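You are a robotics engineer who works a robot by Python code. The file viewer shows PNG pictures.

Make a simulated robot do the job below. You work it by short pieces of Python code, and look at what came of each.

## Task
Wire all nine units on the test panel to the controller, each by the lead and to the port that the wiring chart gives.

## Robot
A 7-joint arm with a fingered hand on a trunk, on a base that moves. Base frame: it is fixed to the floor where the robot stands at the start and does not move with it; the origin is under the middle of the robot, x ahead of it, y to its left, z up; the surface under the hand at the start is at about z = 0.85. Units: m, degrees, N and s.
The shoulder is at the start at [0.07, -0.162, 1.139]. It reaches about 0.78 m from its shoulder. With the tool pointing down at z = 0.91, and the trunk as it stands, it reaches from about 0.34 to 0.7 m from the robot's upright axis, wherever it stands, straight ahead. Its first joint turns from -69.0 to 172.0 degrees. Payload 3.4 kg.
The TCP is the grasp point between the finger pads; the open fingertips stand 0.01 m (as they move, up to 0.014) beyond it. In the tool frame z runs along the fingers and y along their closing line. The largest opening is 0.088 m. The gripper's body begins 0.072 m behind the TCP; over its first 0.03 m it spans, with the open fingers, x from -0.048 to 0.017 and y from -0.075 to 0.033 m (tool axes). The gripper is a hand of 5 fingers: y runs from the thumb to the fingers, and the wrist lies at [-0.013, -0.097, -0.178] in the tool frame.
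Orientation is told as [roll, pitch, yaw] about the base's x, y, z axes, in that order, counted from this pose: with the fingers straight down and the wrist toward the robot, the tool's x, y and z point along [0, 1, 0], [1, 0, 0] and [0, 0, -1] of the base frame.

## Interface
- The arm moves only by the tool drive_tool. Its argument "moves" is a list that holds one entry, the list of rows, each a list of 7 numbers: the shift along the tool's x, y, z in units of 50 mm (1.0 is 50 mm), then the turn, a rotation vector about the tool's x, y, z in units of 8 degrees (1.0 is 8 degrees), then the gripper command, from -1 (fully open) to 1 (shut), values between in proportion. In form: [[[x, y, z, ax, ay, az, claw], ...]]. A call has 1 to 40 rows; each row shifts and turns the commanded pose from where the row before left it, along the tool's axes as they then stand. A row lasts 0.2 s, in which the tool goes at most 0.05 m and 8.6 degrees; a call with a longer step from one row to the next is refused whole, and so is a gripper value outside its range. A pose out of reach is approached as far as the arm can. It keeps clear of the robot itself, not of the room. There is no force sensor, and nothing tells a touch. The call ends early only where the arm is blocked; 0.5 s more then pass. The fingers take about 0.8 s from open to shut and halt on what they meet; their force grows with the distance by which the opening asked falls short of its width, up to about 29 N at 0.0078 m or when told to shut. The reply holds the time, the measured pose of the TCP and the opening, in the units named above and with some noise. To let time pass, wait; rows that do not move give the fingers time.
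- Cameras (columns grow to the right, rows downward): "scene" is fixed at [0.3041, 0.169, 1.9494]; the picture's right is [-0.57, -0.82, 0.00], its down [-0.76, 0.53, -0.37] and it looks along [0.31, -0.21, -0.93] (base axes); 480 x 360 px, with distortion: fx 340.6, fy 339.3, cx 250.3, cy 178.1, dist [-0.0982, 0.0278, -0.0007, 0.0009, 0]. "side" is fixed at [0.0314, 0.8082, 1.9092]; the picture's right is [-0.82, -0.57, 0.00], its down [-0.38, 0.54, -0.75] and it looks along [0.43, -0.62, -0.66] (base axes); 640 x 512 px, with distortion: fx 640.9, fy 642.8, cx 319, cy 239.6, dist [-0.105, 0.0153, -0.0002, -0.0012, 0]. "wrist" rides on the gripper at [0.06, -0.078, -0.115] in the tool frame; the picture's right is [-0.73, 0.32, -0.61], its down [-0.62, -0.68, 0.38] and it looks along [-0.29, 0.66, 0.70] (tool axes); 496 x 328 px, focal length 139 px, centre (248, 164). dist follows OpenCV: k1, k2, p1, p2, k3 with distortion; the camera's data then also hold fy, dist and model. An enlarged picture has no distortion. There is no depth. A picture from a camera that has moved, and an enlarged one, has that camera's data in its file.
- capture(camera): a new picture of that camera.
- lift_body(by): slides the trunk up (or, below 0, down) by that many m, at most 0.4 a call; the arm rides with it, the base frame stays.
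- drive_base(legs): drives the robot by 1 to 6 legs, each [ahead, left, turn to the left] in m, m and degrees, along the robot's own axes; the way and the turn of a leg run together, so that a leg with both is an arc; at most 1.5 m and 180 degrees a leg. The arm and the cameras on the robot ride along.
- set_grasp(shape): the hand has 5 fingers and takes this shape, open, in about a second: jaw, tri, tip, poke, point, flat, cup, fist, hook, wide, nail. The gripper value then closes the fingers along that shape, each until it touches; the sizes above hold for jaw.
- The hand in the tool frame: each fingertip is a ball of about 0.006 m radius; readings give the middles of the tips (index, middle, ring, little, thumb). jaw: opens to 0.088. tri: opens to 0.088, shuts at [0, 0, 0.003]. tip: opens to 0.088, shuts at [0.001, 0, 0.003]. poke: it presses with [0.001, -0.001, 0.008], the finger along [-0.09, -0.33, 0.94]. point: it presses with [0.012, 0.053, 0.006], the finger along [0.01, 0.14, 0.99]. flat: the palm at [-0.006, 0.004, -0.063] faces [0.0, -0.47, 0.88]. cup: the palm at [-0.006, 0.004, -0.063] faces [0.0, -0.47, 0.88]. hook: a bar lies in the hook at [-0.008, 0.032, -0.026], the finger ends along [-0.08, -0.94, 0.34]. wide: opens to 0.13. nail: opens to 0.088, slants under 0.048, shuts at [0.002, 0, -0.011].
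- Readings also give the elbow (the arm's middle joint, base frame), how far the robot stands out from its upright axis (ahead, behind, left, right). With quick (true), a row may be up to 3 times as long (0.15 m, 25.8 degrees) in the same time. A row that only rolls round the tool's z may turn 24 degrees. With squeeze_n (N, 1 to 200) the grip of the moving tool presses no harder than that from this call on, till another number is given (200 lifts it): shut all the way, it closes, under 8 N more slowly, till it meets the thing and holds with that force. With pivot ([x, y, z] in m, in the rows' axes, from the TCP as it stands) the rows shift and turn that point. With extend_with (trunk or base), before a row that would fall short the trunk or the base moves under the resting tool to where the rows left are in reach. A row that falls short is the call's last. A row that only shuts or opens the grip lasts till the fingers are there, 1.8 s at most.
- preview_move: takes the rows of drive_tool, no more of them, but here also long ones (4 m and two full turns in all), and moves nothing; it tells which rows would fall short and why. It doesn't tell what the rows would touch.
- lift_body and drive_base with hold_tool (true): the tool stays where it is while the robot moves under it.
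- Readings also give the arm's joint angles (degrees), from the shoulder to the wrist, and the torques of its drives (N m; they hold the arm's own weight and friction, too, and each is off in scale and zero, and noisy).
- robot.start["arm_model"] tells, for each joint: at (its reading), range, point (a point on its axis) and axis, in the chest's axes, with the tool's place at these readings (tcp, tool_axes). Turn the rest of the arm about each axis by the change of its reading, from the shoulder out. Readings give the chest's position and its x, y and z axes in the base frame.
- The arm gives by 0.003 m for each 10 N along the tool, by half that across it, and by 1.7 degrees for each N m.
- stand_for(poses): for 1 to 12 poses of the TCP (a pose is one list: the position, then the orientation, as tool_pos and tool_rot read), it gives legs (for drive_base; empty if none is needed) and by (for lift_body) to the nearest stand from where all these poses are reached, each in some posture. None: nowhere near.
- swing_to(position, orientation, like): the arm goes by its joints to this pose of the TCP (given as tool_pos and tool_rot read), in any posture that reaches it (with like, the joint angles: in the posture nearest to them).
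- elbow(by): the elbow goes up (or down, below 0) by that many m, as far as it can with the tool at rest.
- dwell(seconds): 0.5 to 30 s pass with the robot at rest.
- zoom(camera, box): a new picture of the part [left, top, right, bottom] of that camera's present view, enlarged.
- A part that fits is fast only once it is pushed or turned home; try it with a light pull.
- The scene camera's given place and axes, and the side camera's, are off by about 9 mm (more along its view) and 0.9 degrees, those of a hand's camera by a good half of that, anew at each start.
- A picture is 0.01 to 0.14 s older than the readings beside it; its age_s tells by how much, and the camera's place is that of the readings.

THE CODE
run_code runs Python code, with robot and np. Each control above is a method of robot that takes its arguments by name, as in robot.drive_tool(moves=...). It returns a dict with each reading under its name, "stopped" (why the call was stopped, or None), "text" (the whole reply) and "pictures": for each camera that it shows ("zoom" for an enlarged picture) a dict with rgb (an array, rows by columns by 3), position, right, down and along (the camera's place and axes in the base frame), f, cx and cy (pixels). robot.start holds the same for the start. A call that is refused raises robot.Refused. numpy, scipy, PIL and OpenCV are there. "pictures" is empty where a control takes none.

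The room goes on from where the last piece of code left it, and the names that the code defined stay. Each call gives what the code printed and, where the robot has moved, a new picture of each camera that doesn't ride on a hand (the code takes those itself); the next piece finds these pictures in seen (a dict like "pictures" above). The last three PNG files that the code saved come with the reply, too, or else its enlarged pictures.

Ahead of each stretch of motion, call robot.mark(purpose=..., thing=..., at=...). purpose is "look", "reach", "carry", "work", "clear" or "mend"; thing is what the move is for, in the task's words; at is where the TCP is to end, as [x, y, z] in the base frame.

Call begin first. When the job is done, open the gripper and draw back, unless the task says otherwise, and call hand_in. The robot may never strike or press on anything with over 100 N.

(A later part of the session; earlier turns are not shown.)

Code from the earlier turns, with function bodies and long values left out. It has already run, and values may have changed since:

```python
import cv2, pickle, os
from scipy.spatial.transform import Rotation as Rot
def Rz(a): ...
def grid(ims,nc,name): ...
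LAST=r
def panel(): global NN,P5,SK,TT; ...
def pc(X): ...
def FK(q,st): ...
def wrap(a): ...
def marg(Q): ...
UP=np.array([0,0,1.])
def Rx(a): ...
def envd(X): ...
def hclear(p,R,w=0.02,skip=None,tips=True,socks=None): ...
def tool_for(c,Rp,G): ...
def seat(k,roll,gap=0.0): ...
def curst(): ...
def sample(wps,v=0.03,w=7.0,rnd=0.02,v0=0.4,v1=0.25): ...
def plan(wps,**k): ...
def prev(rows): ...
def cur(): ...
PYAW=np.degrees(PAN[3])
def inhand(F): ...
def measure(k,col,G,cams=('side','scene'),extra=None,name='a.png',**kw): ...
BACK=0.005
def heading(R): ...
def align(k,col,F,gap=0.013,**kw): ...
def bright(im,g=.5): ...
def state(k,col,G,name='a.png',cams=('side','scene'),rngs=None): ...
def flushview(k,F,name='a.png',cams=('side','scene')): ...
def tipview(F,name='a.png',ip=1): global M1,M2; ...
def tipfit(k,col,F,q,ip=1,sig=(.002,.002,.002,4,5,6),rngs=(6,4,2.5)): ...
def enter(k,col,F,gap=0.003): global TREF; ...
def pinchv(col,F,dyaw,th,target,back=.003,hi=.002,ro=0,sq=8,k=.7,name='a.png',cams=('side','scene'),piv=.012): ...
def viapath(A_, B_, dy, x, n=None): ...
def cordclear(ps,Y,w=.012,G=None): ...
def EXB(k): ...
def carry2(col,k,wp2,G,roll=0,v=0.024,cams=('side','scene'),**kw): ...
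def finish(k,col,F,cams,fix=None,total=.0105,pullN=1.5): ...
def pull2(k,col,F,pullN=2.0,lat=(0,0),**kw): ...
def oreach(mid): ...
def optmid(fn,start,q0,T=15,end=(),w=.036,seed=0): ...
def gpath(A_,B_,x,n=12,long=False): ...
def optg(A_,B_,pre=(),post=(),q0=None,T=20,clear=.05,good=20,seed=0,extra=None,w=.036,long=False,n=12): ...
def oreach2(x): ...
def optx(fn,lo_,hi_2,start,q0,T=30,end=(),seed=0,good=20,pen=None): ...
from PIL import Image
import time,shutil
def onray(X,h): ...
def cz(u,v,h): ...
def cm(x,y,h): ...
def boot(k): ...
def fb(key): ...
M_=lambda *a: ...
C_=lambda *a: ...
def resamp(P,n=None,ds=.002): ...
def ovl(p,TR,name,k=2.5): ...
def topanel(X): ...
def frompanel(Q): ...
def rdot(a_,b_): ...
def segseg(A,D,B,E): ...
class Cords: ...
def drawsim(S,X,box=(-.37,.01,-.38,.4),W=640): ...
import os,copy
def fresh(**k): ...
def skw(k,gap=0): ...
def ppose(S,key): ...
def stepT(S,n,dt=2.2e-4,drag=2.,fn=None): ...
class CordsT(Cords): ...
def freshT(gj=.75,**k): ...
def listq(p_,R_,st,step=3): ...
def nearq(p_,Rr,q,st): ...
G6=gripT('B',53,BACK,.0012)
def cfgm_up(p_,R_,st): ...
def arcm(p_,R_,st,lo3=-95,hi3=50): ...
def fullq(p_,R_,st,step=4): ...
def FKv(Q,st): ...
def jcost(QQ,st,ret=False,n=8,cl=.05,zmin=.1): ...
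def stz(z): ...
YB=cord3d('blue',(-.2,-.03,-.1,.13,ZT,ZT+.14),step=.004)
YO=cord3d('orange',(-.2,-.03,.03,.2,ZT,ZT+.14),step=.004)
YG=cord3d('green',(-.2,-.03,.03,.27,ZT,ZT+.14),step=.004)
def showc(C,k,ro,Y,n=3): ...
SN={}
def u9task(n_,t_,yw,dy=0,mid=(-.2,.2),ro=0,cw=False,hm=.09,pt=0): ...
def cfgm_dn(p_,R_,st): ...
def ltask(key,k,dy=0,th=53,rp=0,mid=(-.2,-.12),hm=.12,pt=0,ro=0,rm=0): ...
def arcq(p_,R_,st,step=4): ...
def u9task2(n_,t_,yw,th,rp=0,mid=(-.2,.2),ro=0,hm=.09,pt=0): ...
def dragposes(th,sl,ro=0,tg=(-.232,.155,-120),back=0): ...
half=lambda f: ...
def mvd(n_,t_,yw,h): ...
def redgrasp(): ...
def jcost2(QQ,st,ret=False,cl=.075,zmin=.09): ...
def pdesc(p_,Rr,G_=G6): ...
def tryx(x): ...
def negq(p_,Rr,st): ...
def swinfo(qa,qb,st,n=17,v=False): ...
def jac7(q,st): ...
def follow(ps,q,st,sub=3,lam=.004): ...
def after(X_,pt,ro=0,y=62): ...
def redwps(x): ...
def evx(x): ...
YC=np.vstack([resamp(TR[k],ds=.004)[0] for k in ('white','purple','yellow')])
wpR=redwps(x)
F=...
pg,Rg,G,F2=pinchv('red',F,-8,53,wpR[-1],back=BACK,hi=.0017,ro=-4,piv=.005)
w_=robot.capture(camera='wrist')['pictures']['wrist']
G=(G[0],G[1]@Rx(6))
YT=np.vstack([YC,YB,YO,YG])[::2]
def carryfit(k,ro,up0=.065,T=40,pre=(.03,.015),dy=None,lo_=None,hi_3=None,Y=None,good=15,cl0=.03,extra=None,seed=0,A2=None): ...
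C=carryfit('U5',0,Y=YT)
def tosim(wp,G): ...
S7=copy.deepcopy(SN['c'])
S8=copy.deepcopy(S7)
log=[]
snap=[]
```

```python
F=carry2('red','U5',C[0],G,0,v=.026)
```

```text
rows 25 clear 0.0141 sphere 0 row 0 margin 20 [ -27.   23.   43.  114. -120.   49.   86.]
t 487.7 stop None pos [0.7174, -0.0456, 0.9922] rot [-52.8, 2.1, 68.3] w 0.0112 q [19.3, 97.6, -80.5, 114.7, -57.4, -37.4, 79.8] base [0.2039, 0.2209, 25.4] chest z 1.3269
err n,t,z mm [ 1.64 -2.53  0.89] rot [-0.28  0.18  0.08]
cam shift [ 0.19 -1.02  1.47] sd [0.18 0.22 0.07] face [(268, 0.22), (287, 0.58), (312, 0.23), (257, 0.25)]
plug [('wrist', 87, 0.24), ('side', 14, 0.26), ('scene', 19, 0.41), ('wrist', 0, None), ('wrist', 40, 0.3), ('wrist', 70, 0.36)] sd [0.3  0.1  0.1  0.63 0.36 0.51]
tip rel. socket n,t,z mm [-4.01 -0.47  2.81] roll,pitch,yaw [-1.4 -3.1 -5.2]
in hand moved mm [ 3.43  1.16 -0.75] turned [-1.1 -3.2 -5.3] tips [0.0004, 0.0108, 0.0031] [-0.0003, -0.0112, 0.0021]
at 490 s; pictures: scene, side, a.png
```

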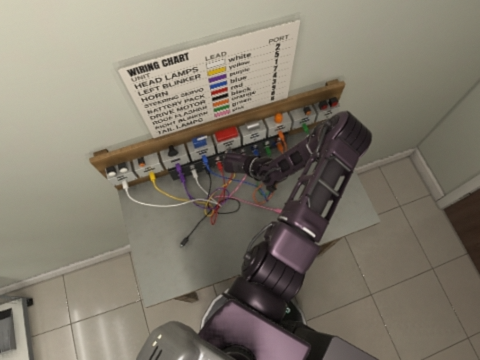

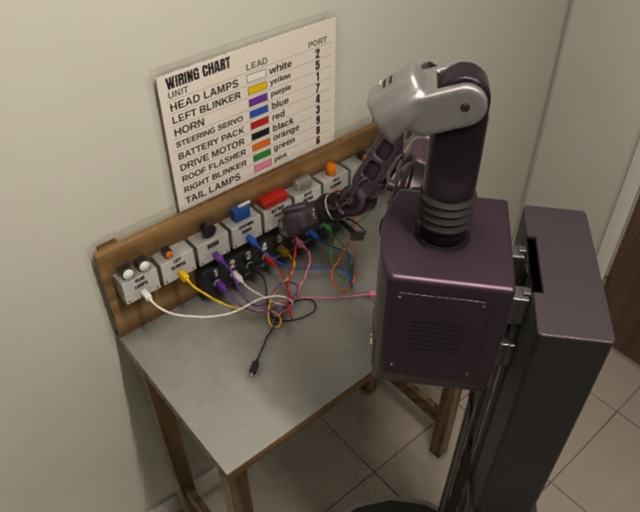

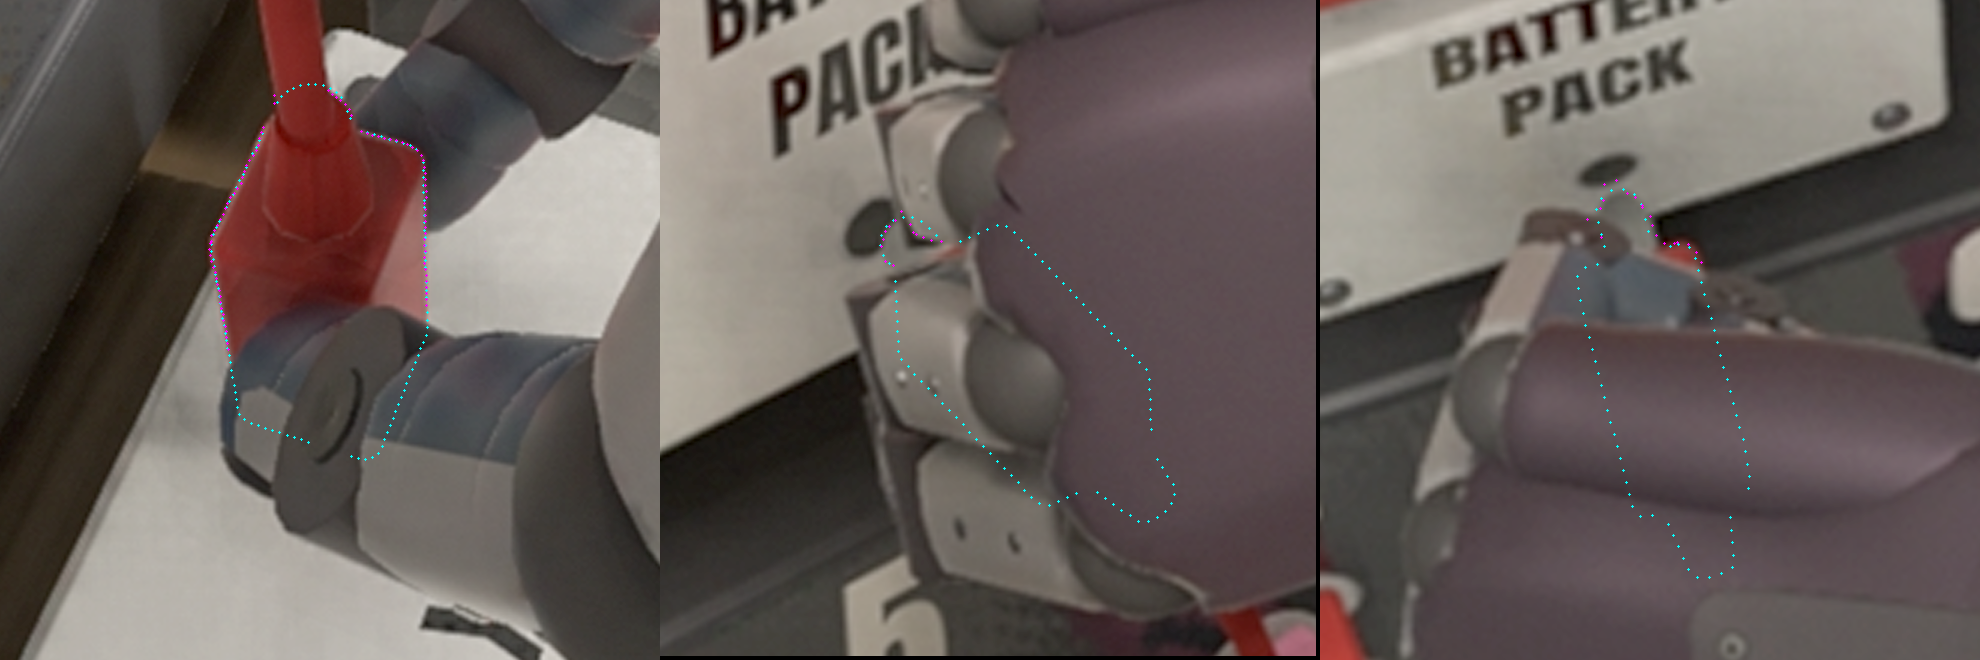

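```python
G=inhand(F);F=measure('U5','red',G,cams=('scene',),extra=EXB('U5'),sig=(.002,.002,.002,5,5,5));G2=inhand(F);print('vs usual',((G2[0]-G6[0])@G6[1]*1e3).round(1),Rot.from_matrix(G6[1].T@G2[1]).as_euler('xyz',degrees=True).round(1))
```

```text
cam shift [ 0.18 -0.95  1.42] sd [0.18 0.21 0.07] face [(237, 0.29), (287, 0.58), (313, 0.22), (257, 0.22)]
plug [('wrist', 92, 0.27), ('scene', 19, 0.4), ('wrist', 0, None), ('wrist', 42, 0.29), ('wrist', 71, 0.36)] sd [0.36 0.12 0.11 0.68 0.39 0.65]
tip rel. socket n,t,z mm [-3.82  0.65  3.21] roll,pitch,yaw [-1.6 -4.1 -7.7]
in hand moved mm [ 0.34 -0.12  0.01] turned [-0.3 -0.9 -2.5] tips [0.0004, 0.0108, 0.0031] [-0.0003, -0.0112, 0.0021]
vs usual [ 1.5  1.  -0.9] [ 0.5 -4.3 -1.3]
at 493 s; pictures: a.png
```

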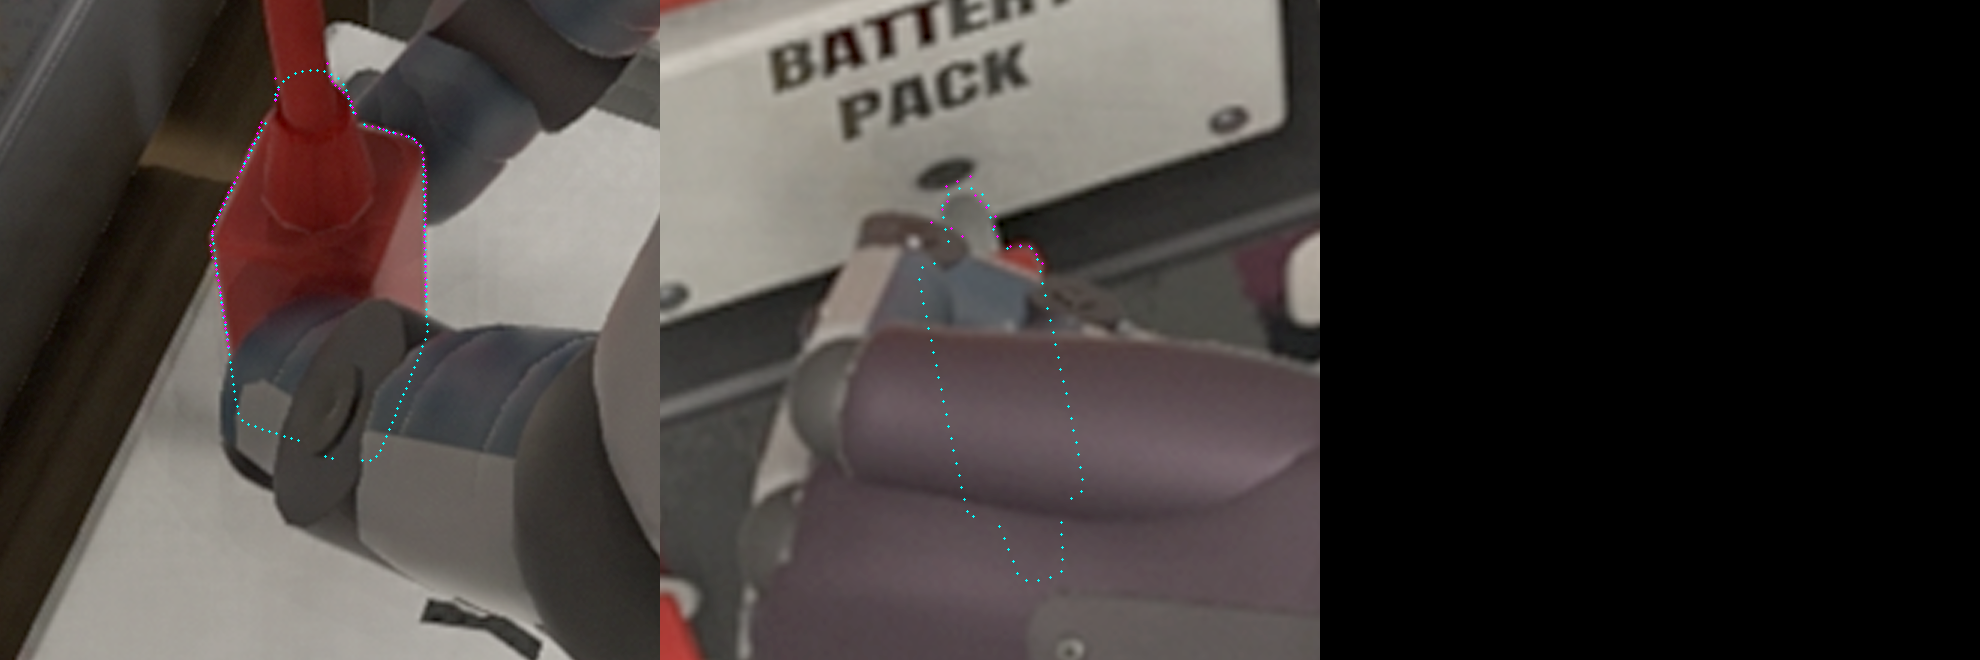

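```python
F=measure('U5','red',inhand(F),cams=('scene',),extra=EXB('U5'),sig=(.002,.002,.002,5,5,5),name='b.png');tipview(F)
```

```text
cam shift [ 0.33 -0.97  1.5 ] sd [0.18 0.2  0.07] face [(225, 0.22), (288, 0.61), (251, 0.23), (255, 0.24)]
plug [('wrist', 91, 0.3), ('scene', 20, 0.3), ('wrist', 0, None), ('wrist', 42, 0.31), ('wrist', 72, 0.27)] sd [0.37 0.11 0.12 0.67 0.35 0.6 ]
tip rel. socket n,t,z mm [-4.1   0.76  3.24] roll,pitch,yaw [-2.4 -4.1 -7.7]
in hand moved mm [-0.35 -0.28  0.08] turned [-0.8  0.   0. ] tips [0.0004, 0.0108, 0.0031] [-0.0003, -0.0112, 0.0021]
at 496 s; pictures: b.png, a.png
```

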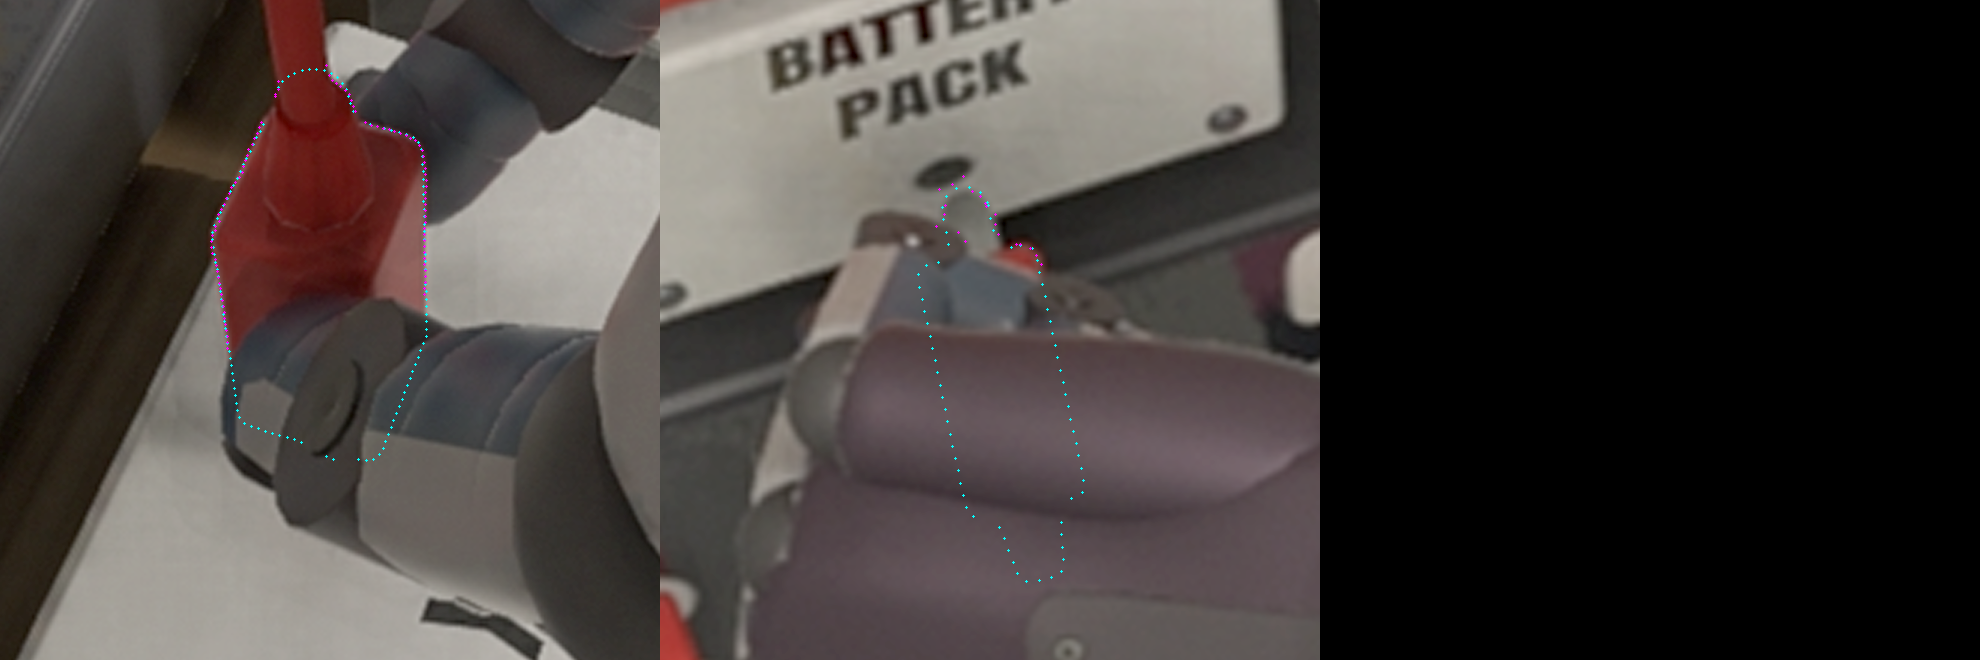

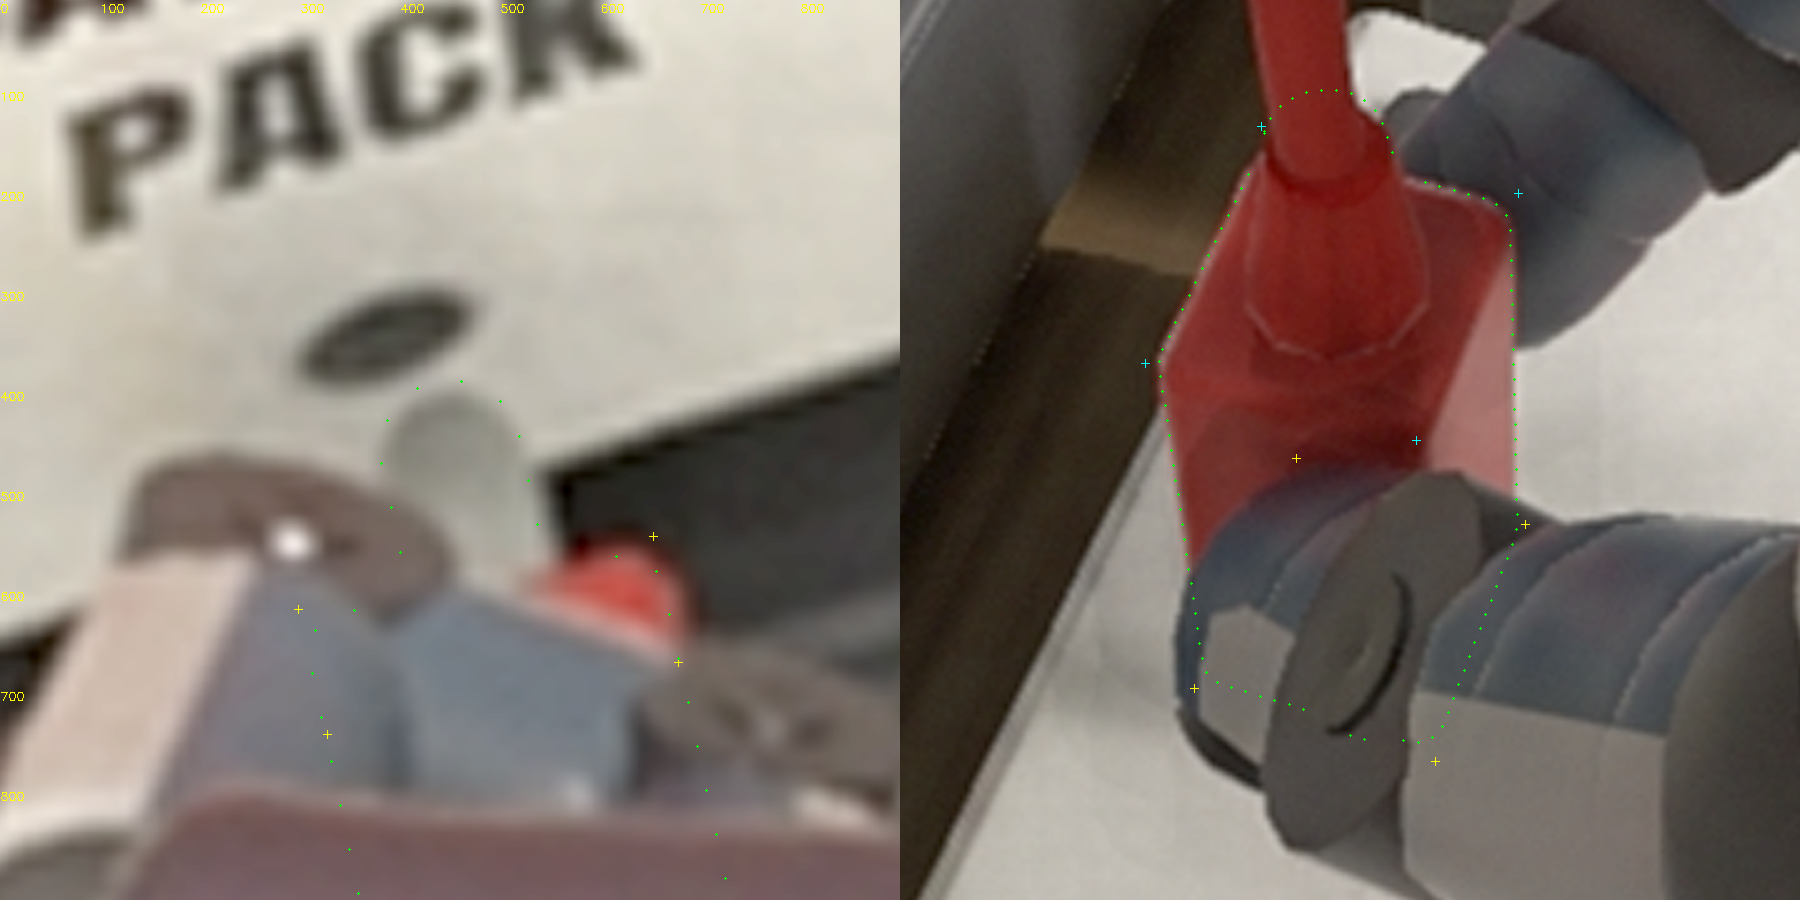

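```python
F=tipfit('U5','red',F,(452,465));print(hclear(*tool_for(*seat('U5',-2,-.002),inhand(F)),.012,tips=False))
F=align('U5','red',F,gap=0.0135,cams=('scene',),extra=EXB('U5'),sig=(.0005,.0005,.0005,3,3,3),name='b.png');tipview(F)
```

```text
cam shift [ 0.32 -0.96  1.48] sd [0.18 0.2  0.07] face [(225, 0.22), (288, 0.62), (251, 0.19), (255, 0.22)]
plug [('wrist', 90, 0.3), ('wrist', 0, None), ('wrist', 40, 0.31), ('wrist', 69, 0.29)] sd [0.23 0.09 0.1  0.61 0.29 0.4 ]
tip rel. socket n,t,z mm [-4.67  0.57  3.17] roll,pitch,yaw [-2.9 -3.7 -6.8]
tip residual px [-0.1  0. ]
(np.float64(0.014940761491529578), np.int64(14))
t 496.9 stop None pos [0.7179, -0.0491, 0.9901] rot [-49.1, 1.8, 75.4] w 0.0112 q [20.1, 99.3, -80.8, 110.1, -75.7, -28.8, 97.2] base [0.2039, 0.2209, 25.4] chest z 1.3269
cam shift [-0.49 -0.71  0.78] sd [0.17 0.2  0.07] face [(372, 0.17), (482, 0.7), (306, 0.17), (374, 0.19)]
plug [('wrist', 90, 0.4), ('scene', 8, 0.37), ('wrist', 0, None), ('wrist', 45, 0.48), ('wrist', 72, 0.36)] sd [0.38 0.17 0.13 0.76 0.42 0.68]
tip rel. socket n,t,z mm [-4.49  1.17  0.26] roll,pitch,yaw [-1.3 -0.9 -1.6]
in hand moved mm [ 0.02 -0.19 -0.07] turned [ 1.3 -0.9 -1.7] tips [0.0004, 0.0108, 0.0031] [-0.0003, -0.0112, 0.0021]
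at 499 s; pictures: scene, side, b.png, a.png
```

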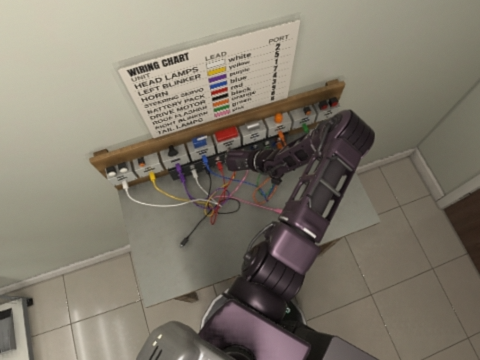

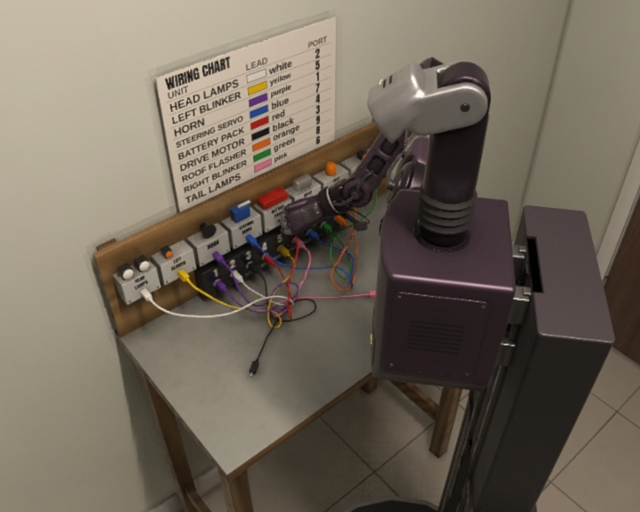

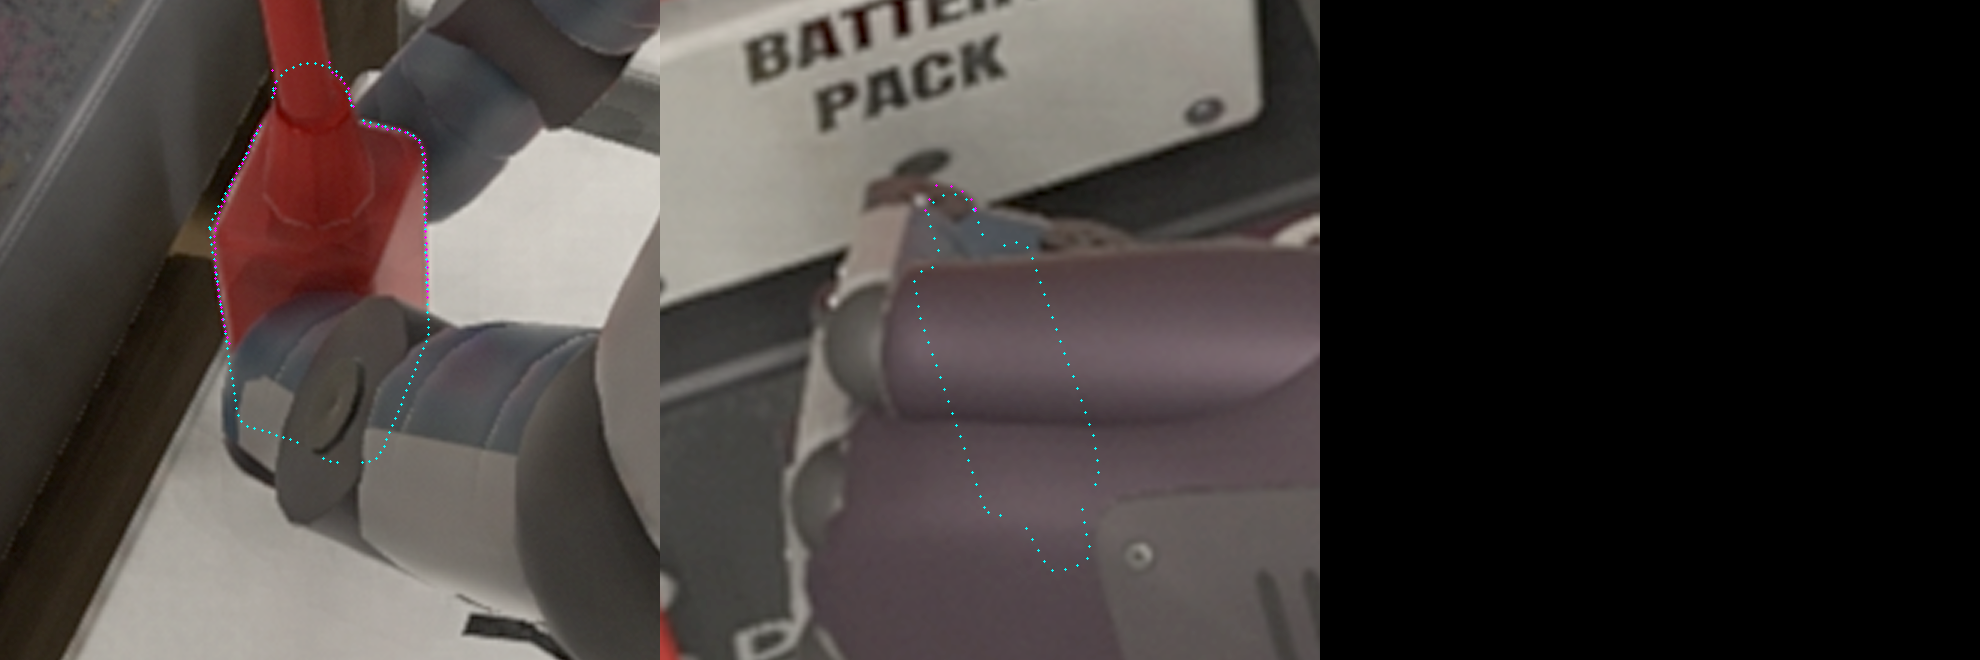

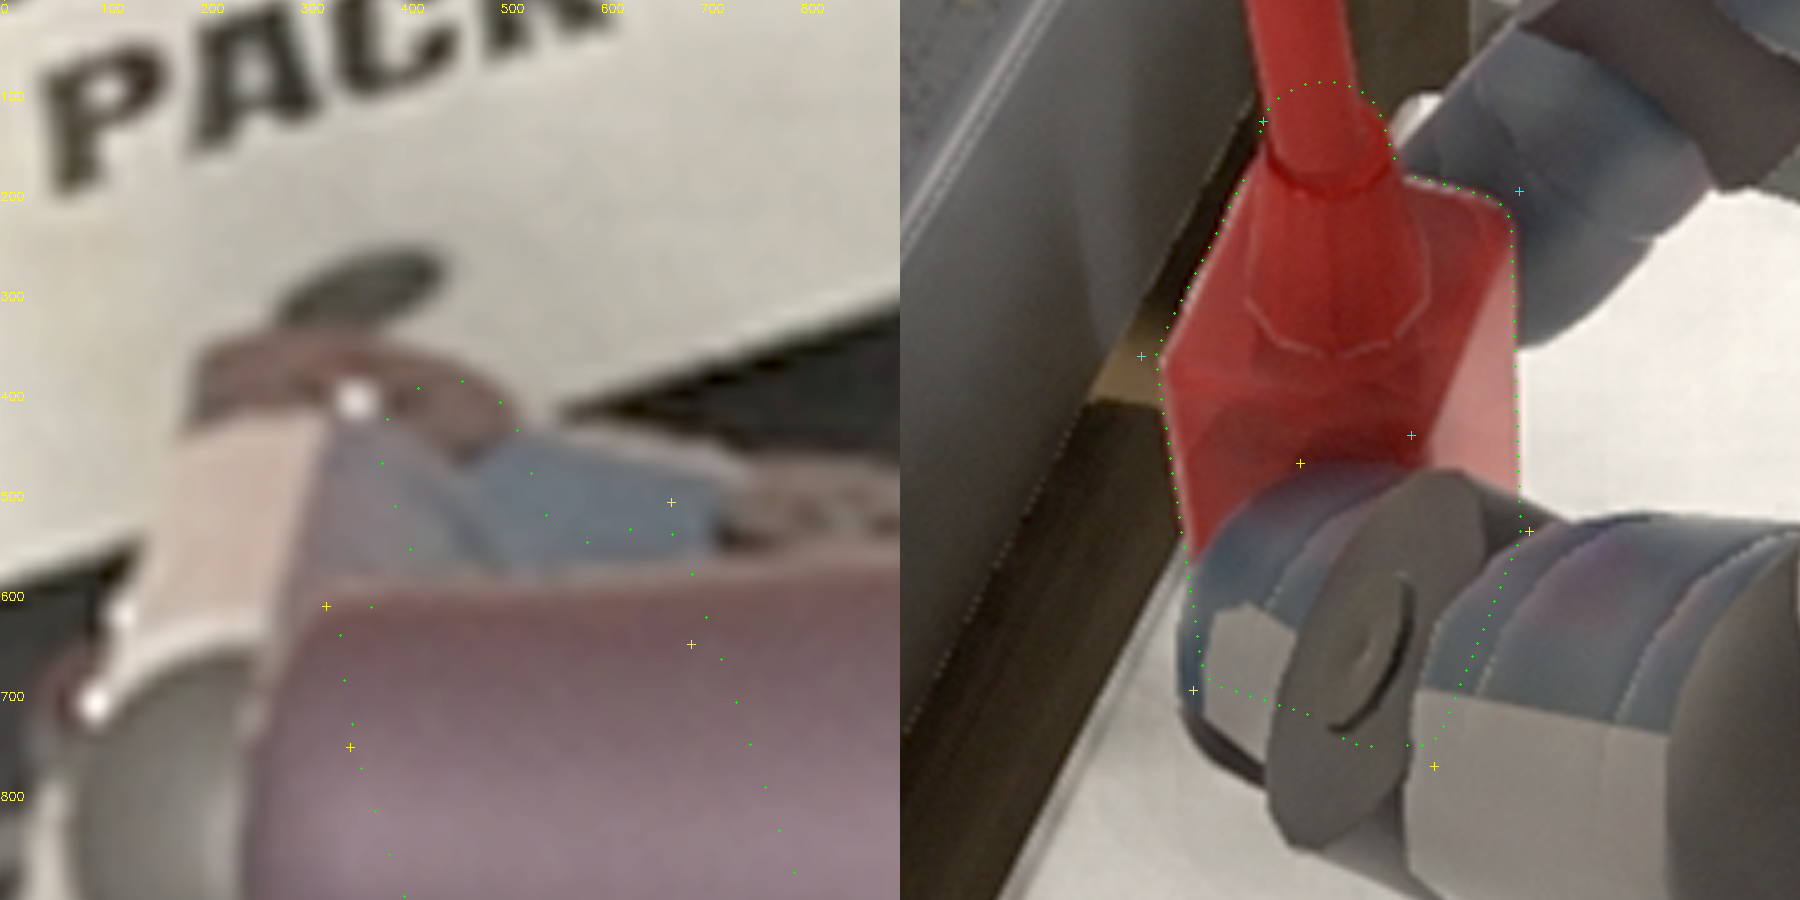

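```python
Gn=inhand(F);Rp=Gn[1]@Rot.from_euler('xyz',[1.3,-.9,-1.7],degrees=True).as_matrix().T;Gp=(Gn[0]-Rp@np.array([.02,-.19,-.07])*1e-3,Rp)
F=measure('U5','red',Gp,cams=(),extra=EXB('U5'),sig=(.0002,.0002,.0002,1,1,.6),name='b.png')
```

```text
cam shift [-0.42 -0.77  0.78] sd [0.17 0.19 0.07] face [(337, 0.14), (482, 0.7), (312, 0.18), (255, 0.19)]
plug [('wrist', 91, 0.35), ('wrist', 0, None), ('wrist', 46, 0.46), ('wrist', 72, 0.27)] sd [0.18 0.11 0.09 0.55 0.33 0.44]
tip rel. socket n,t,z mm [-4.63  0.52  0.04] roll,pitch,yaw [-1.8 -0.7 -0.3]
in hand moved mm [-0.08 -0.09 -0.06] turned [ 0.8 -0.7 -0.4] tips [0.0004, 0.0108, 0.0031] [-0.0003, -0.0112, 0.0021]
at 501 s; pictures: b.png
```

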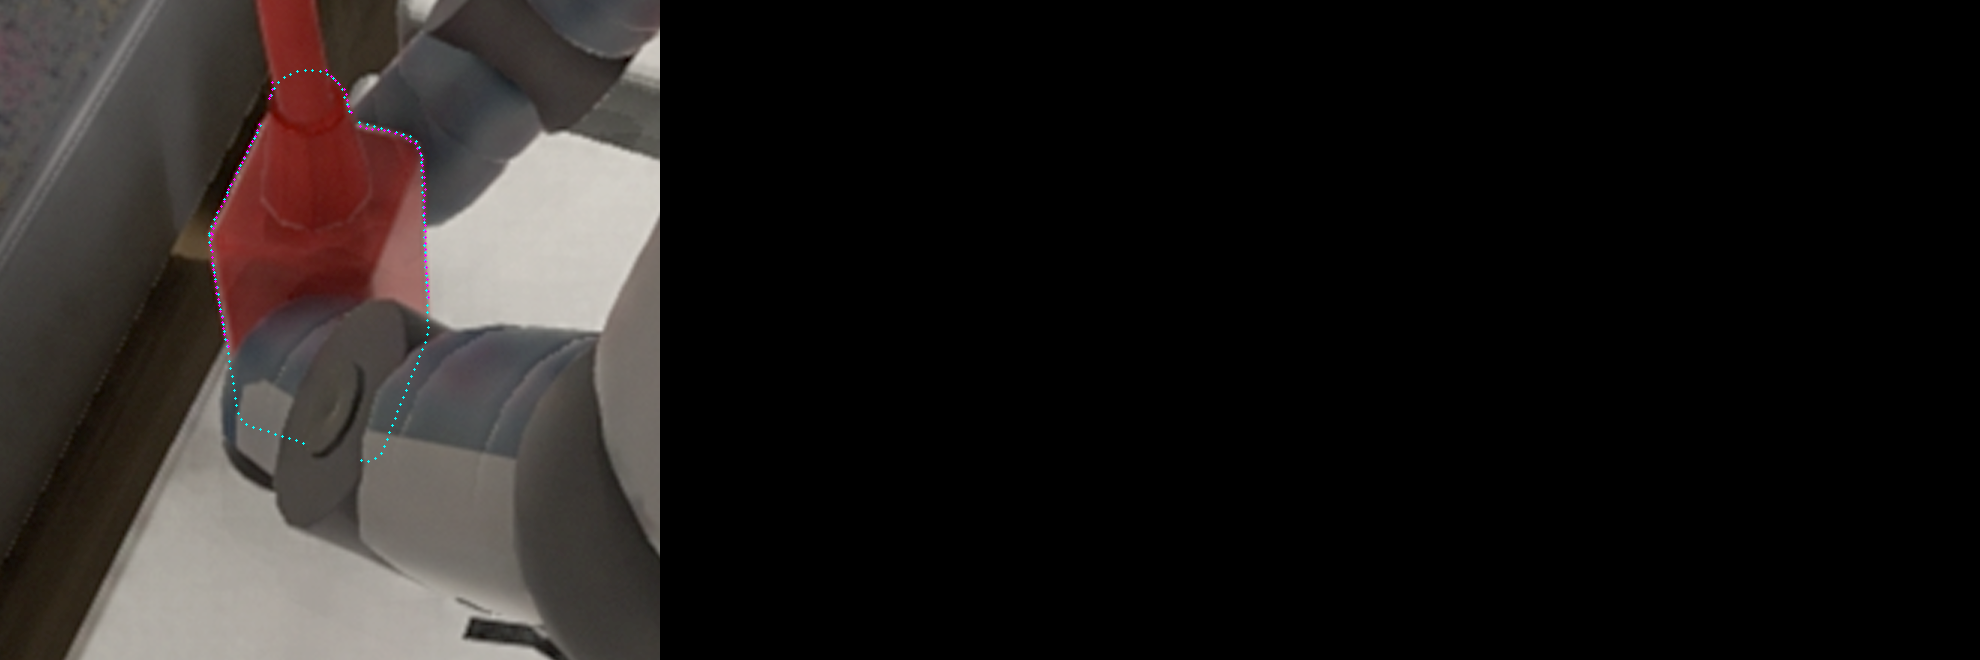

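```python
G,ro=enter('U5','red',F); F=state('U5','red',G,cams=()); print(np.round(hclear(*tool_for(*seat('U5',ro,-.002),inhand(F)),.012,tips=False),4))
```

```text
t 502.7 stop None pos [0.7276, -0.05, 0.9914] rot [-48.4, 1.6, 75.6] w 0.0115 q [20.8, 98.7, -79.5, 107.9, -78.1, -26.1, 100.8] base [0.2038, 0.2209, 25.4] chest z 1.3268
force [ 7.6 -0.3 -2.9] tips [0.0004, 0.0108, 0.0031] [0.0005, -0.0115, 0.0025]
front by hand n,t,z [-5.12 -0.68  0.7 ]
front by sight [-7.03 -0.43  0.48] rpy [-0.9  0.8 -0.6] [94, 0, 37, 73]
[ 0.0133 13.    ]
at 503 s; pictures: scene, side, a.png
```

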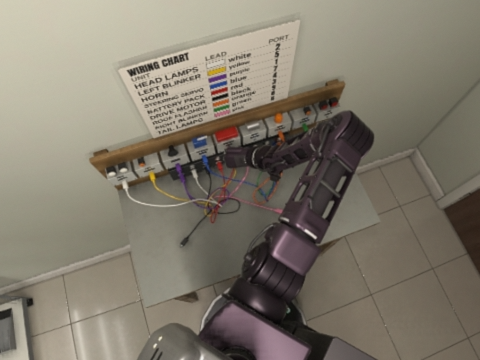

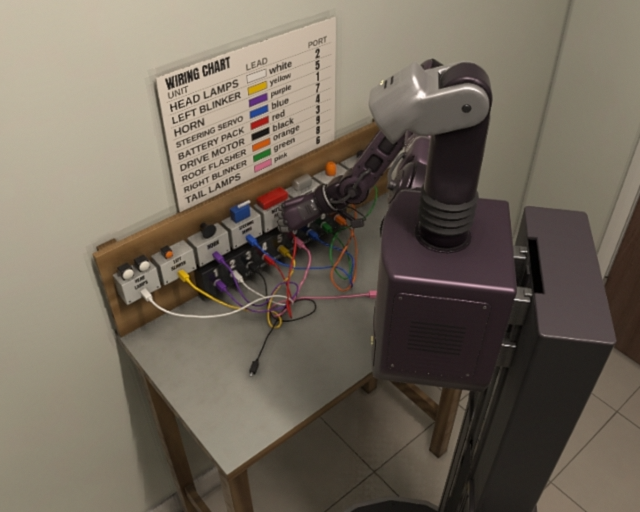

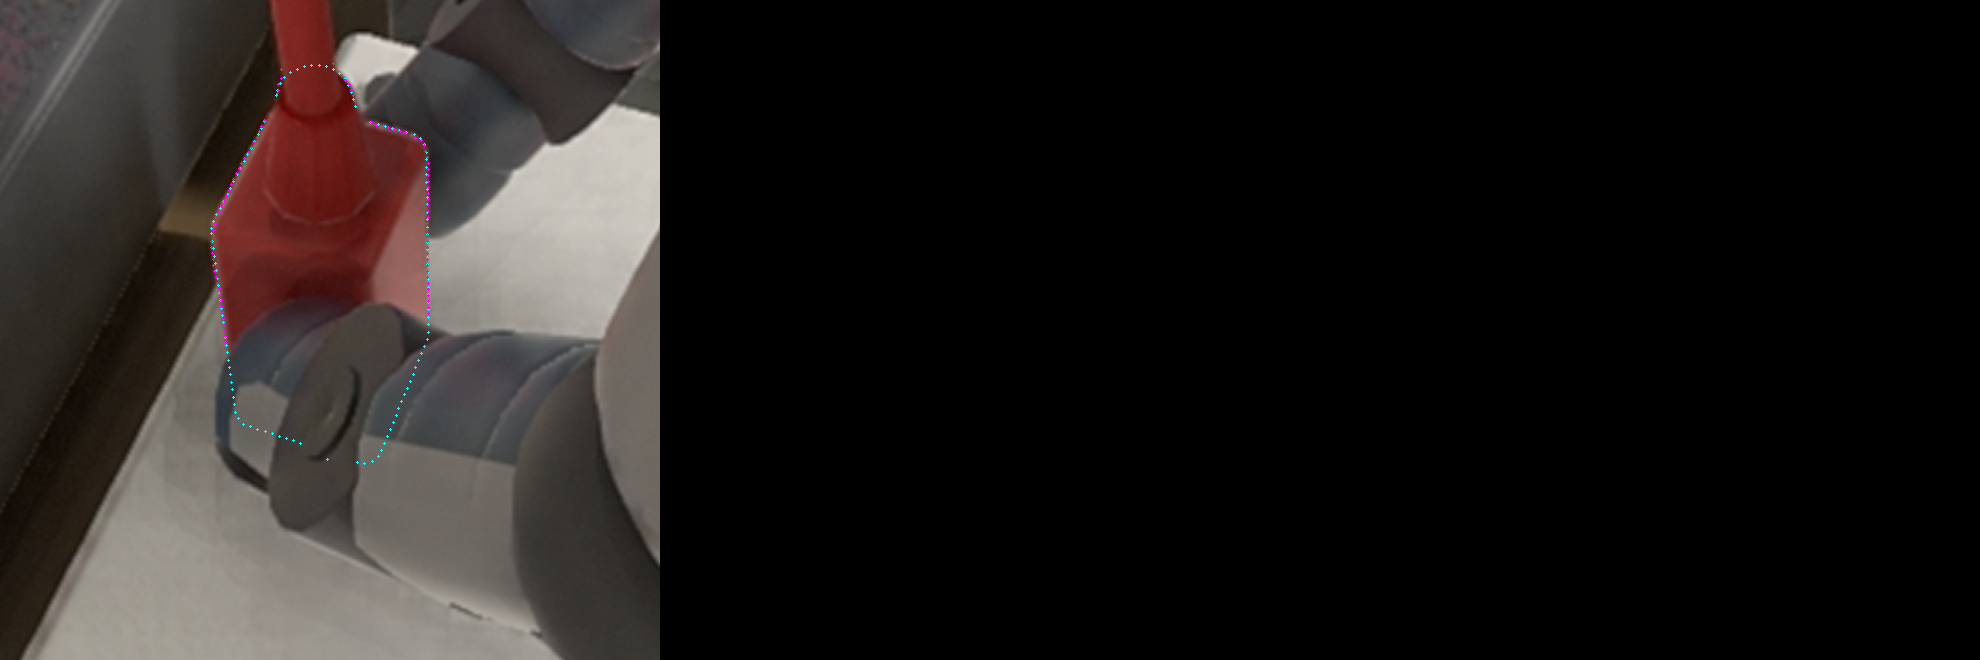

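```python
F,ok=finish('U5','red',F,(),total=.0085);print(ok);flushview('U5',F,name='b.png')
```

```text
fix [ 0.5696 -0.6766]
t 503.9 stop None pos [0.7294, -0.0503, 0.9902] rot [-48.3, 1.4, 75.6] w 0.0095 q [21.0, 98.1, -79.2, 106.4, -80.1, -25.4, 103.0] base [0.2038, 0.2209, 25.4] chest z 1.3274
force [15.2  0.2 -5.4] tips [0.0004, 0.0108, 0.0031] [0.0015, -0.0084, 0.0023]
front by hand n,t,z [-1.49 -1.86 -2.5 ]
front by sight [-2.91 -1.38 -1.1 ] rpy [-2.  -2.9 -3. ] [93, 0, 35, 72]
pinch in plug frame [-1.7 -0.4  2. ]
fix [2.5 2.5]
t 505.3 stop None pos [0.7345, -0.0548, 0.9918] rot [-48.0, 1.4, 75.7] w 0.0096 q [21.3, 97.9, -78.6, 104.8, -83.3, -24.1, 106.7] base [0.2038, 0.2209, 25.4] chest z 1.3277
force [19.2  3.1 -2.8] tips [0.0004, 0.0108, 0.0031] [0.0019, -0.0089, 0.001]
front by hand n,t,z [-0.32  2.05  2.06]
front by sight [-1.48  0.8   0.95] rpy [-2.6 -0.3  0.1] [95, 0, 36, 73]
pinch in plug frame [-0.6 -0.9  2.4]
True
at 505 s; pictures: scene, side, c.png, a.png, b.png
```

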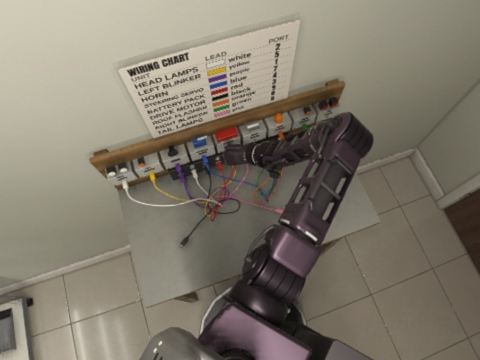

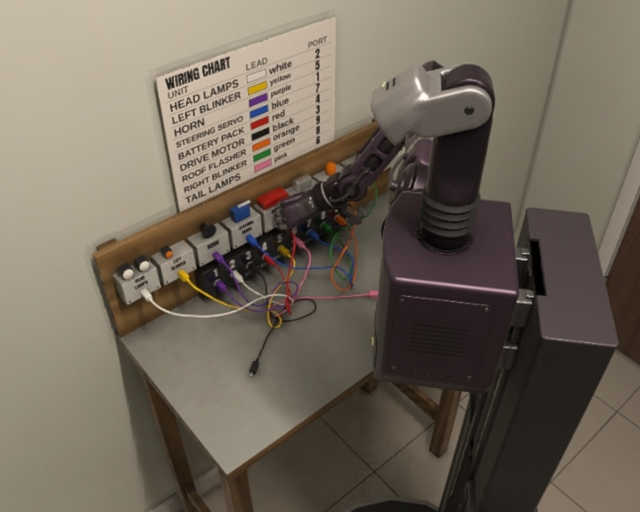

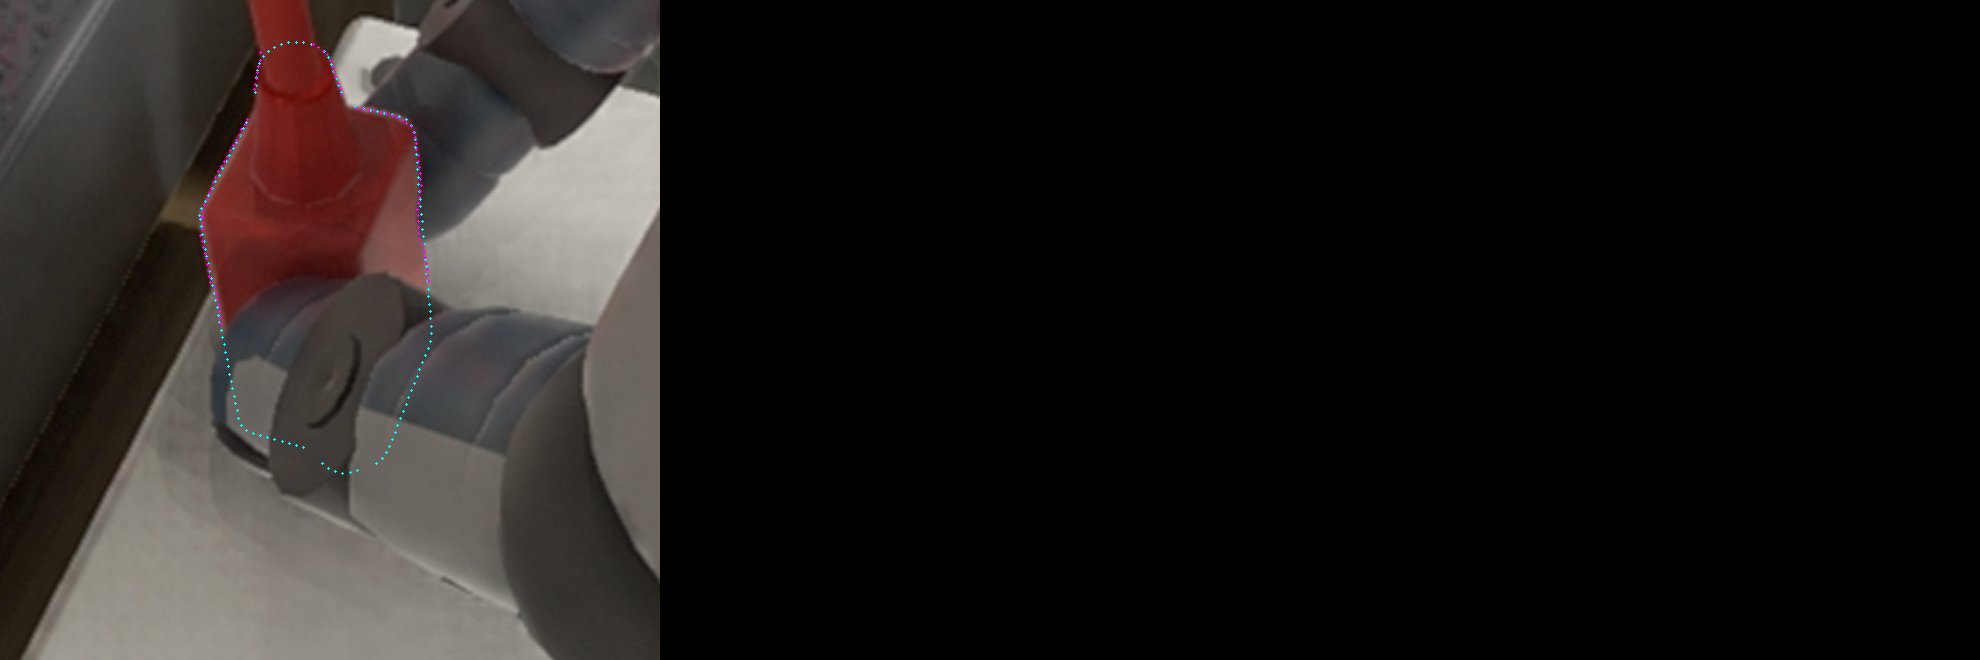

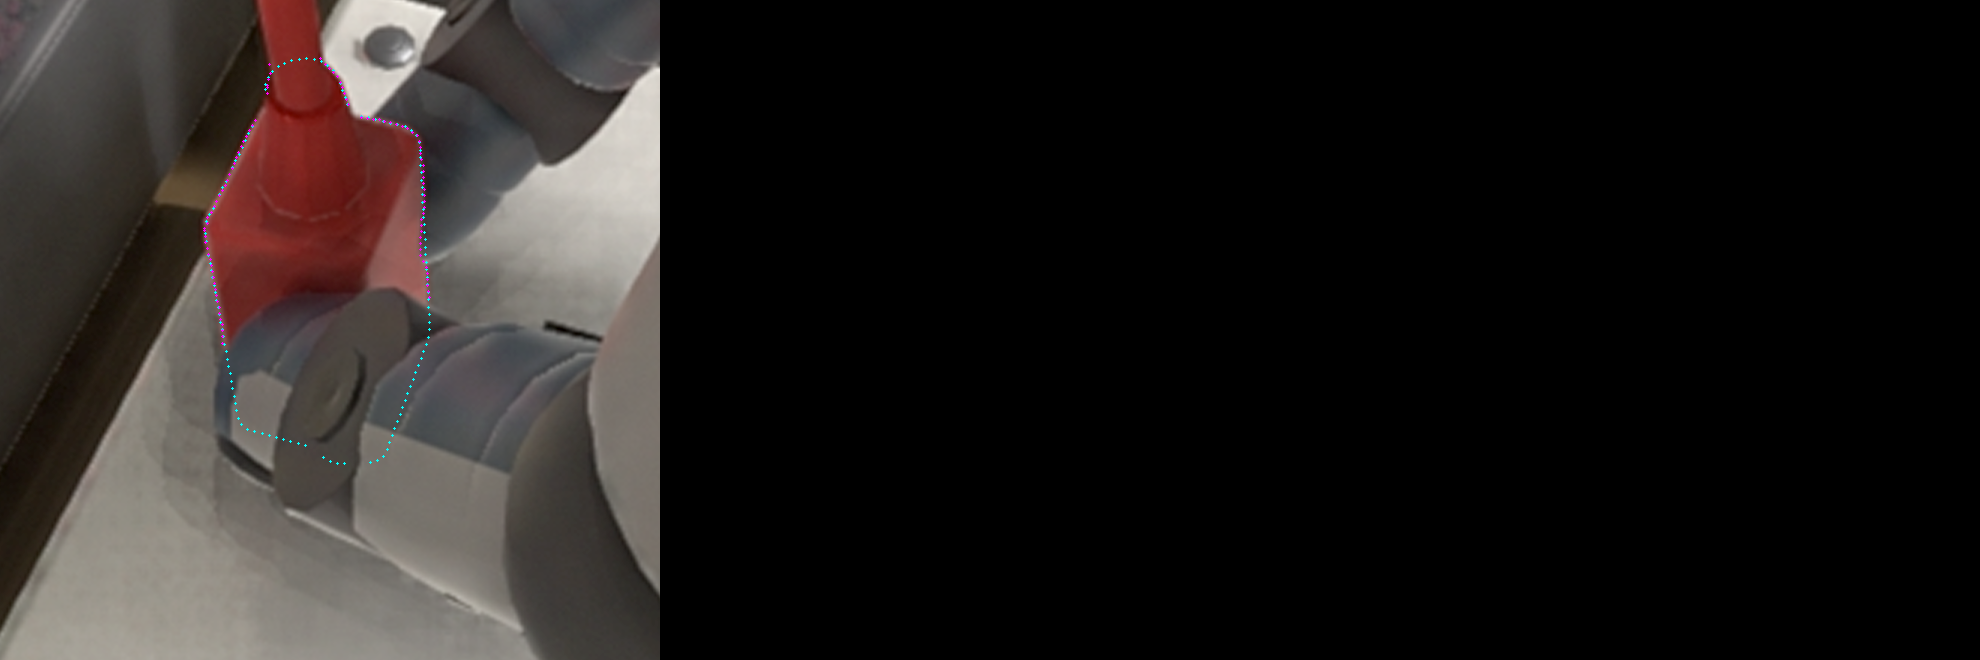

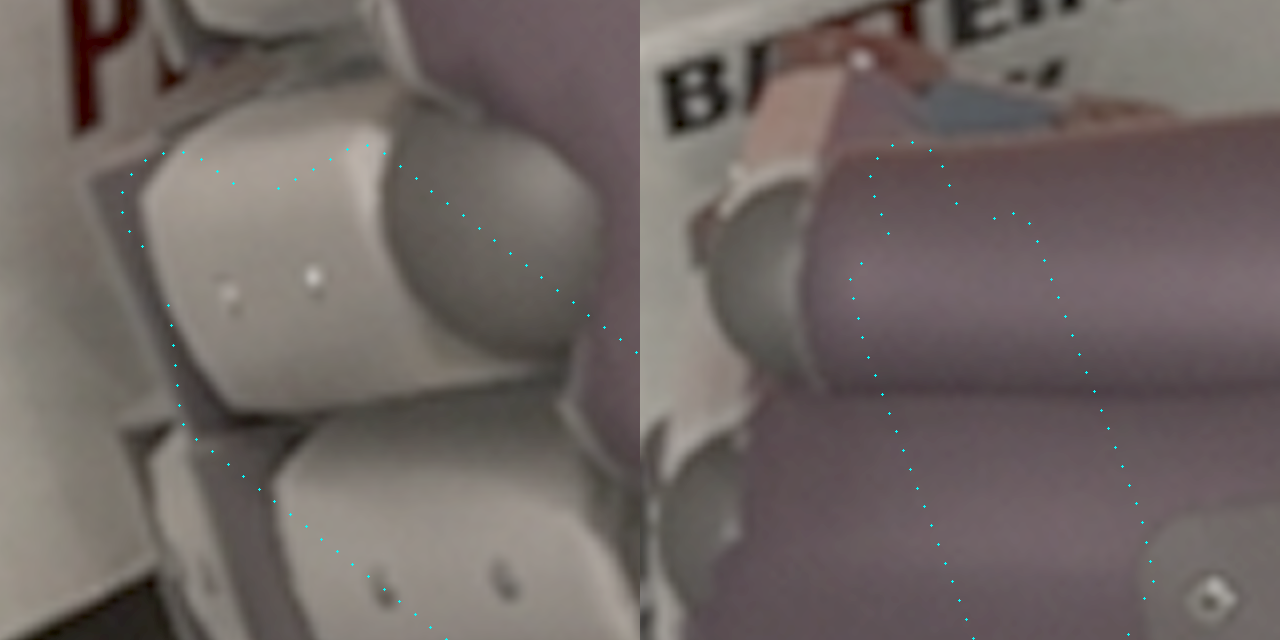

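```python
F=pull2('U5','red',F,pullN=1.5,lat=(-.002,-.0005),cams=())
```

```text
t 506.4 stop None pos [0.7324, -0.0544, 0.9908] rot [-48.5, 1.5, 75.4] w 0.0093 q [20.9, 98.5, -79.2, 106.7, -79.8, -25.8, 102.7] base [0.2041, 0.2208, 25.4] chest z 1.3267
pull force [1.2 0.9 0.2]
front by hand n,t,z [-1.19  0.39  1.04]
front by sight [-1.16  0.45  0.74] rpy [-2.6 -0.4  0.1] [90, 0, 36, 71]
at 506 s; pictures: scene, side, a.png
```

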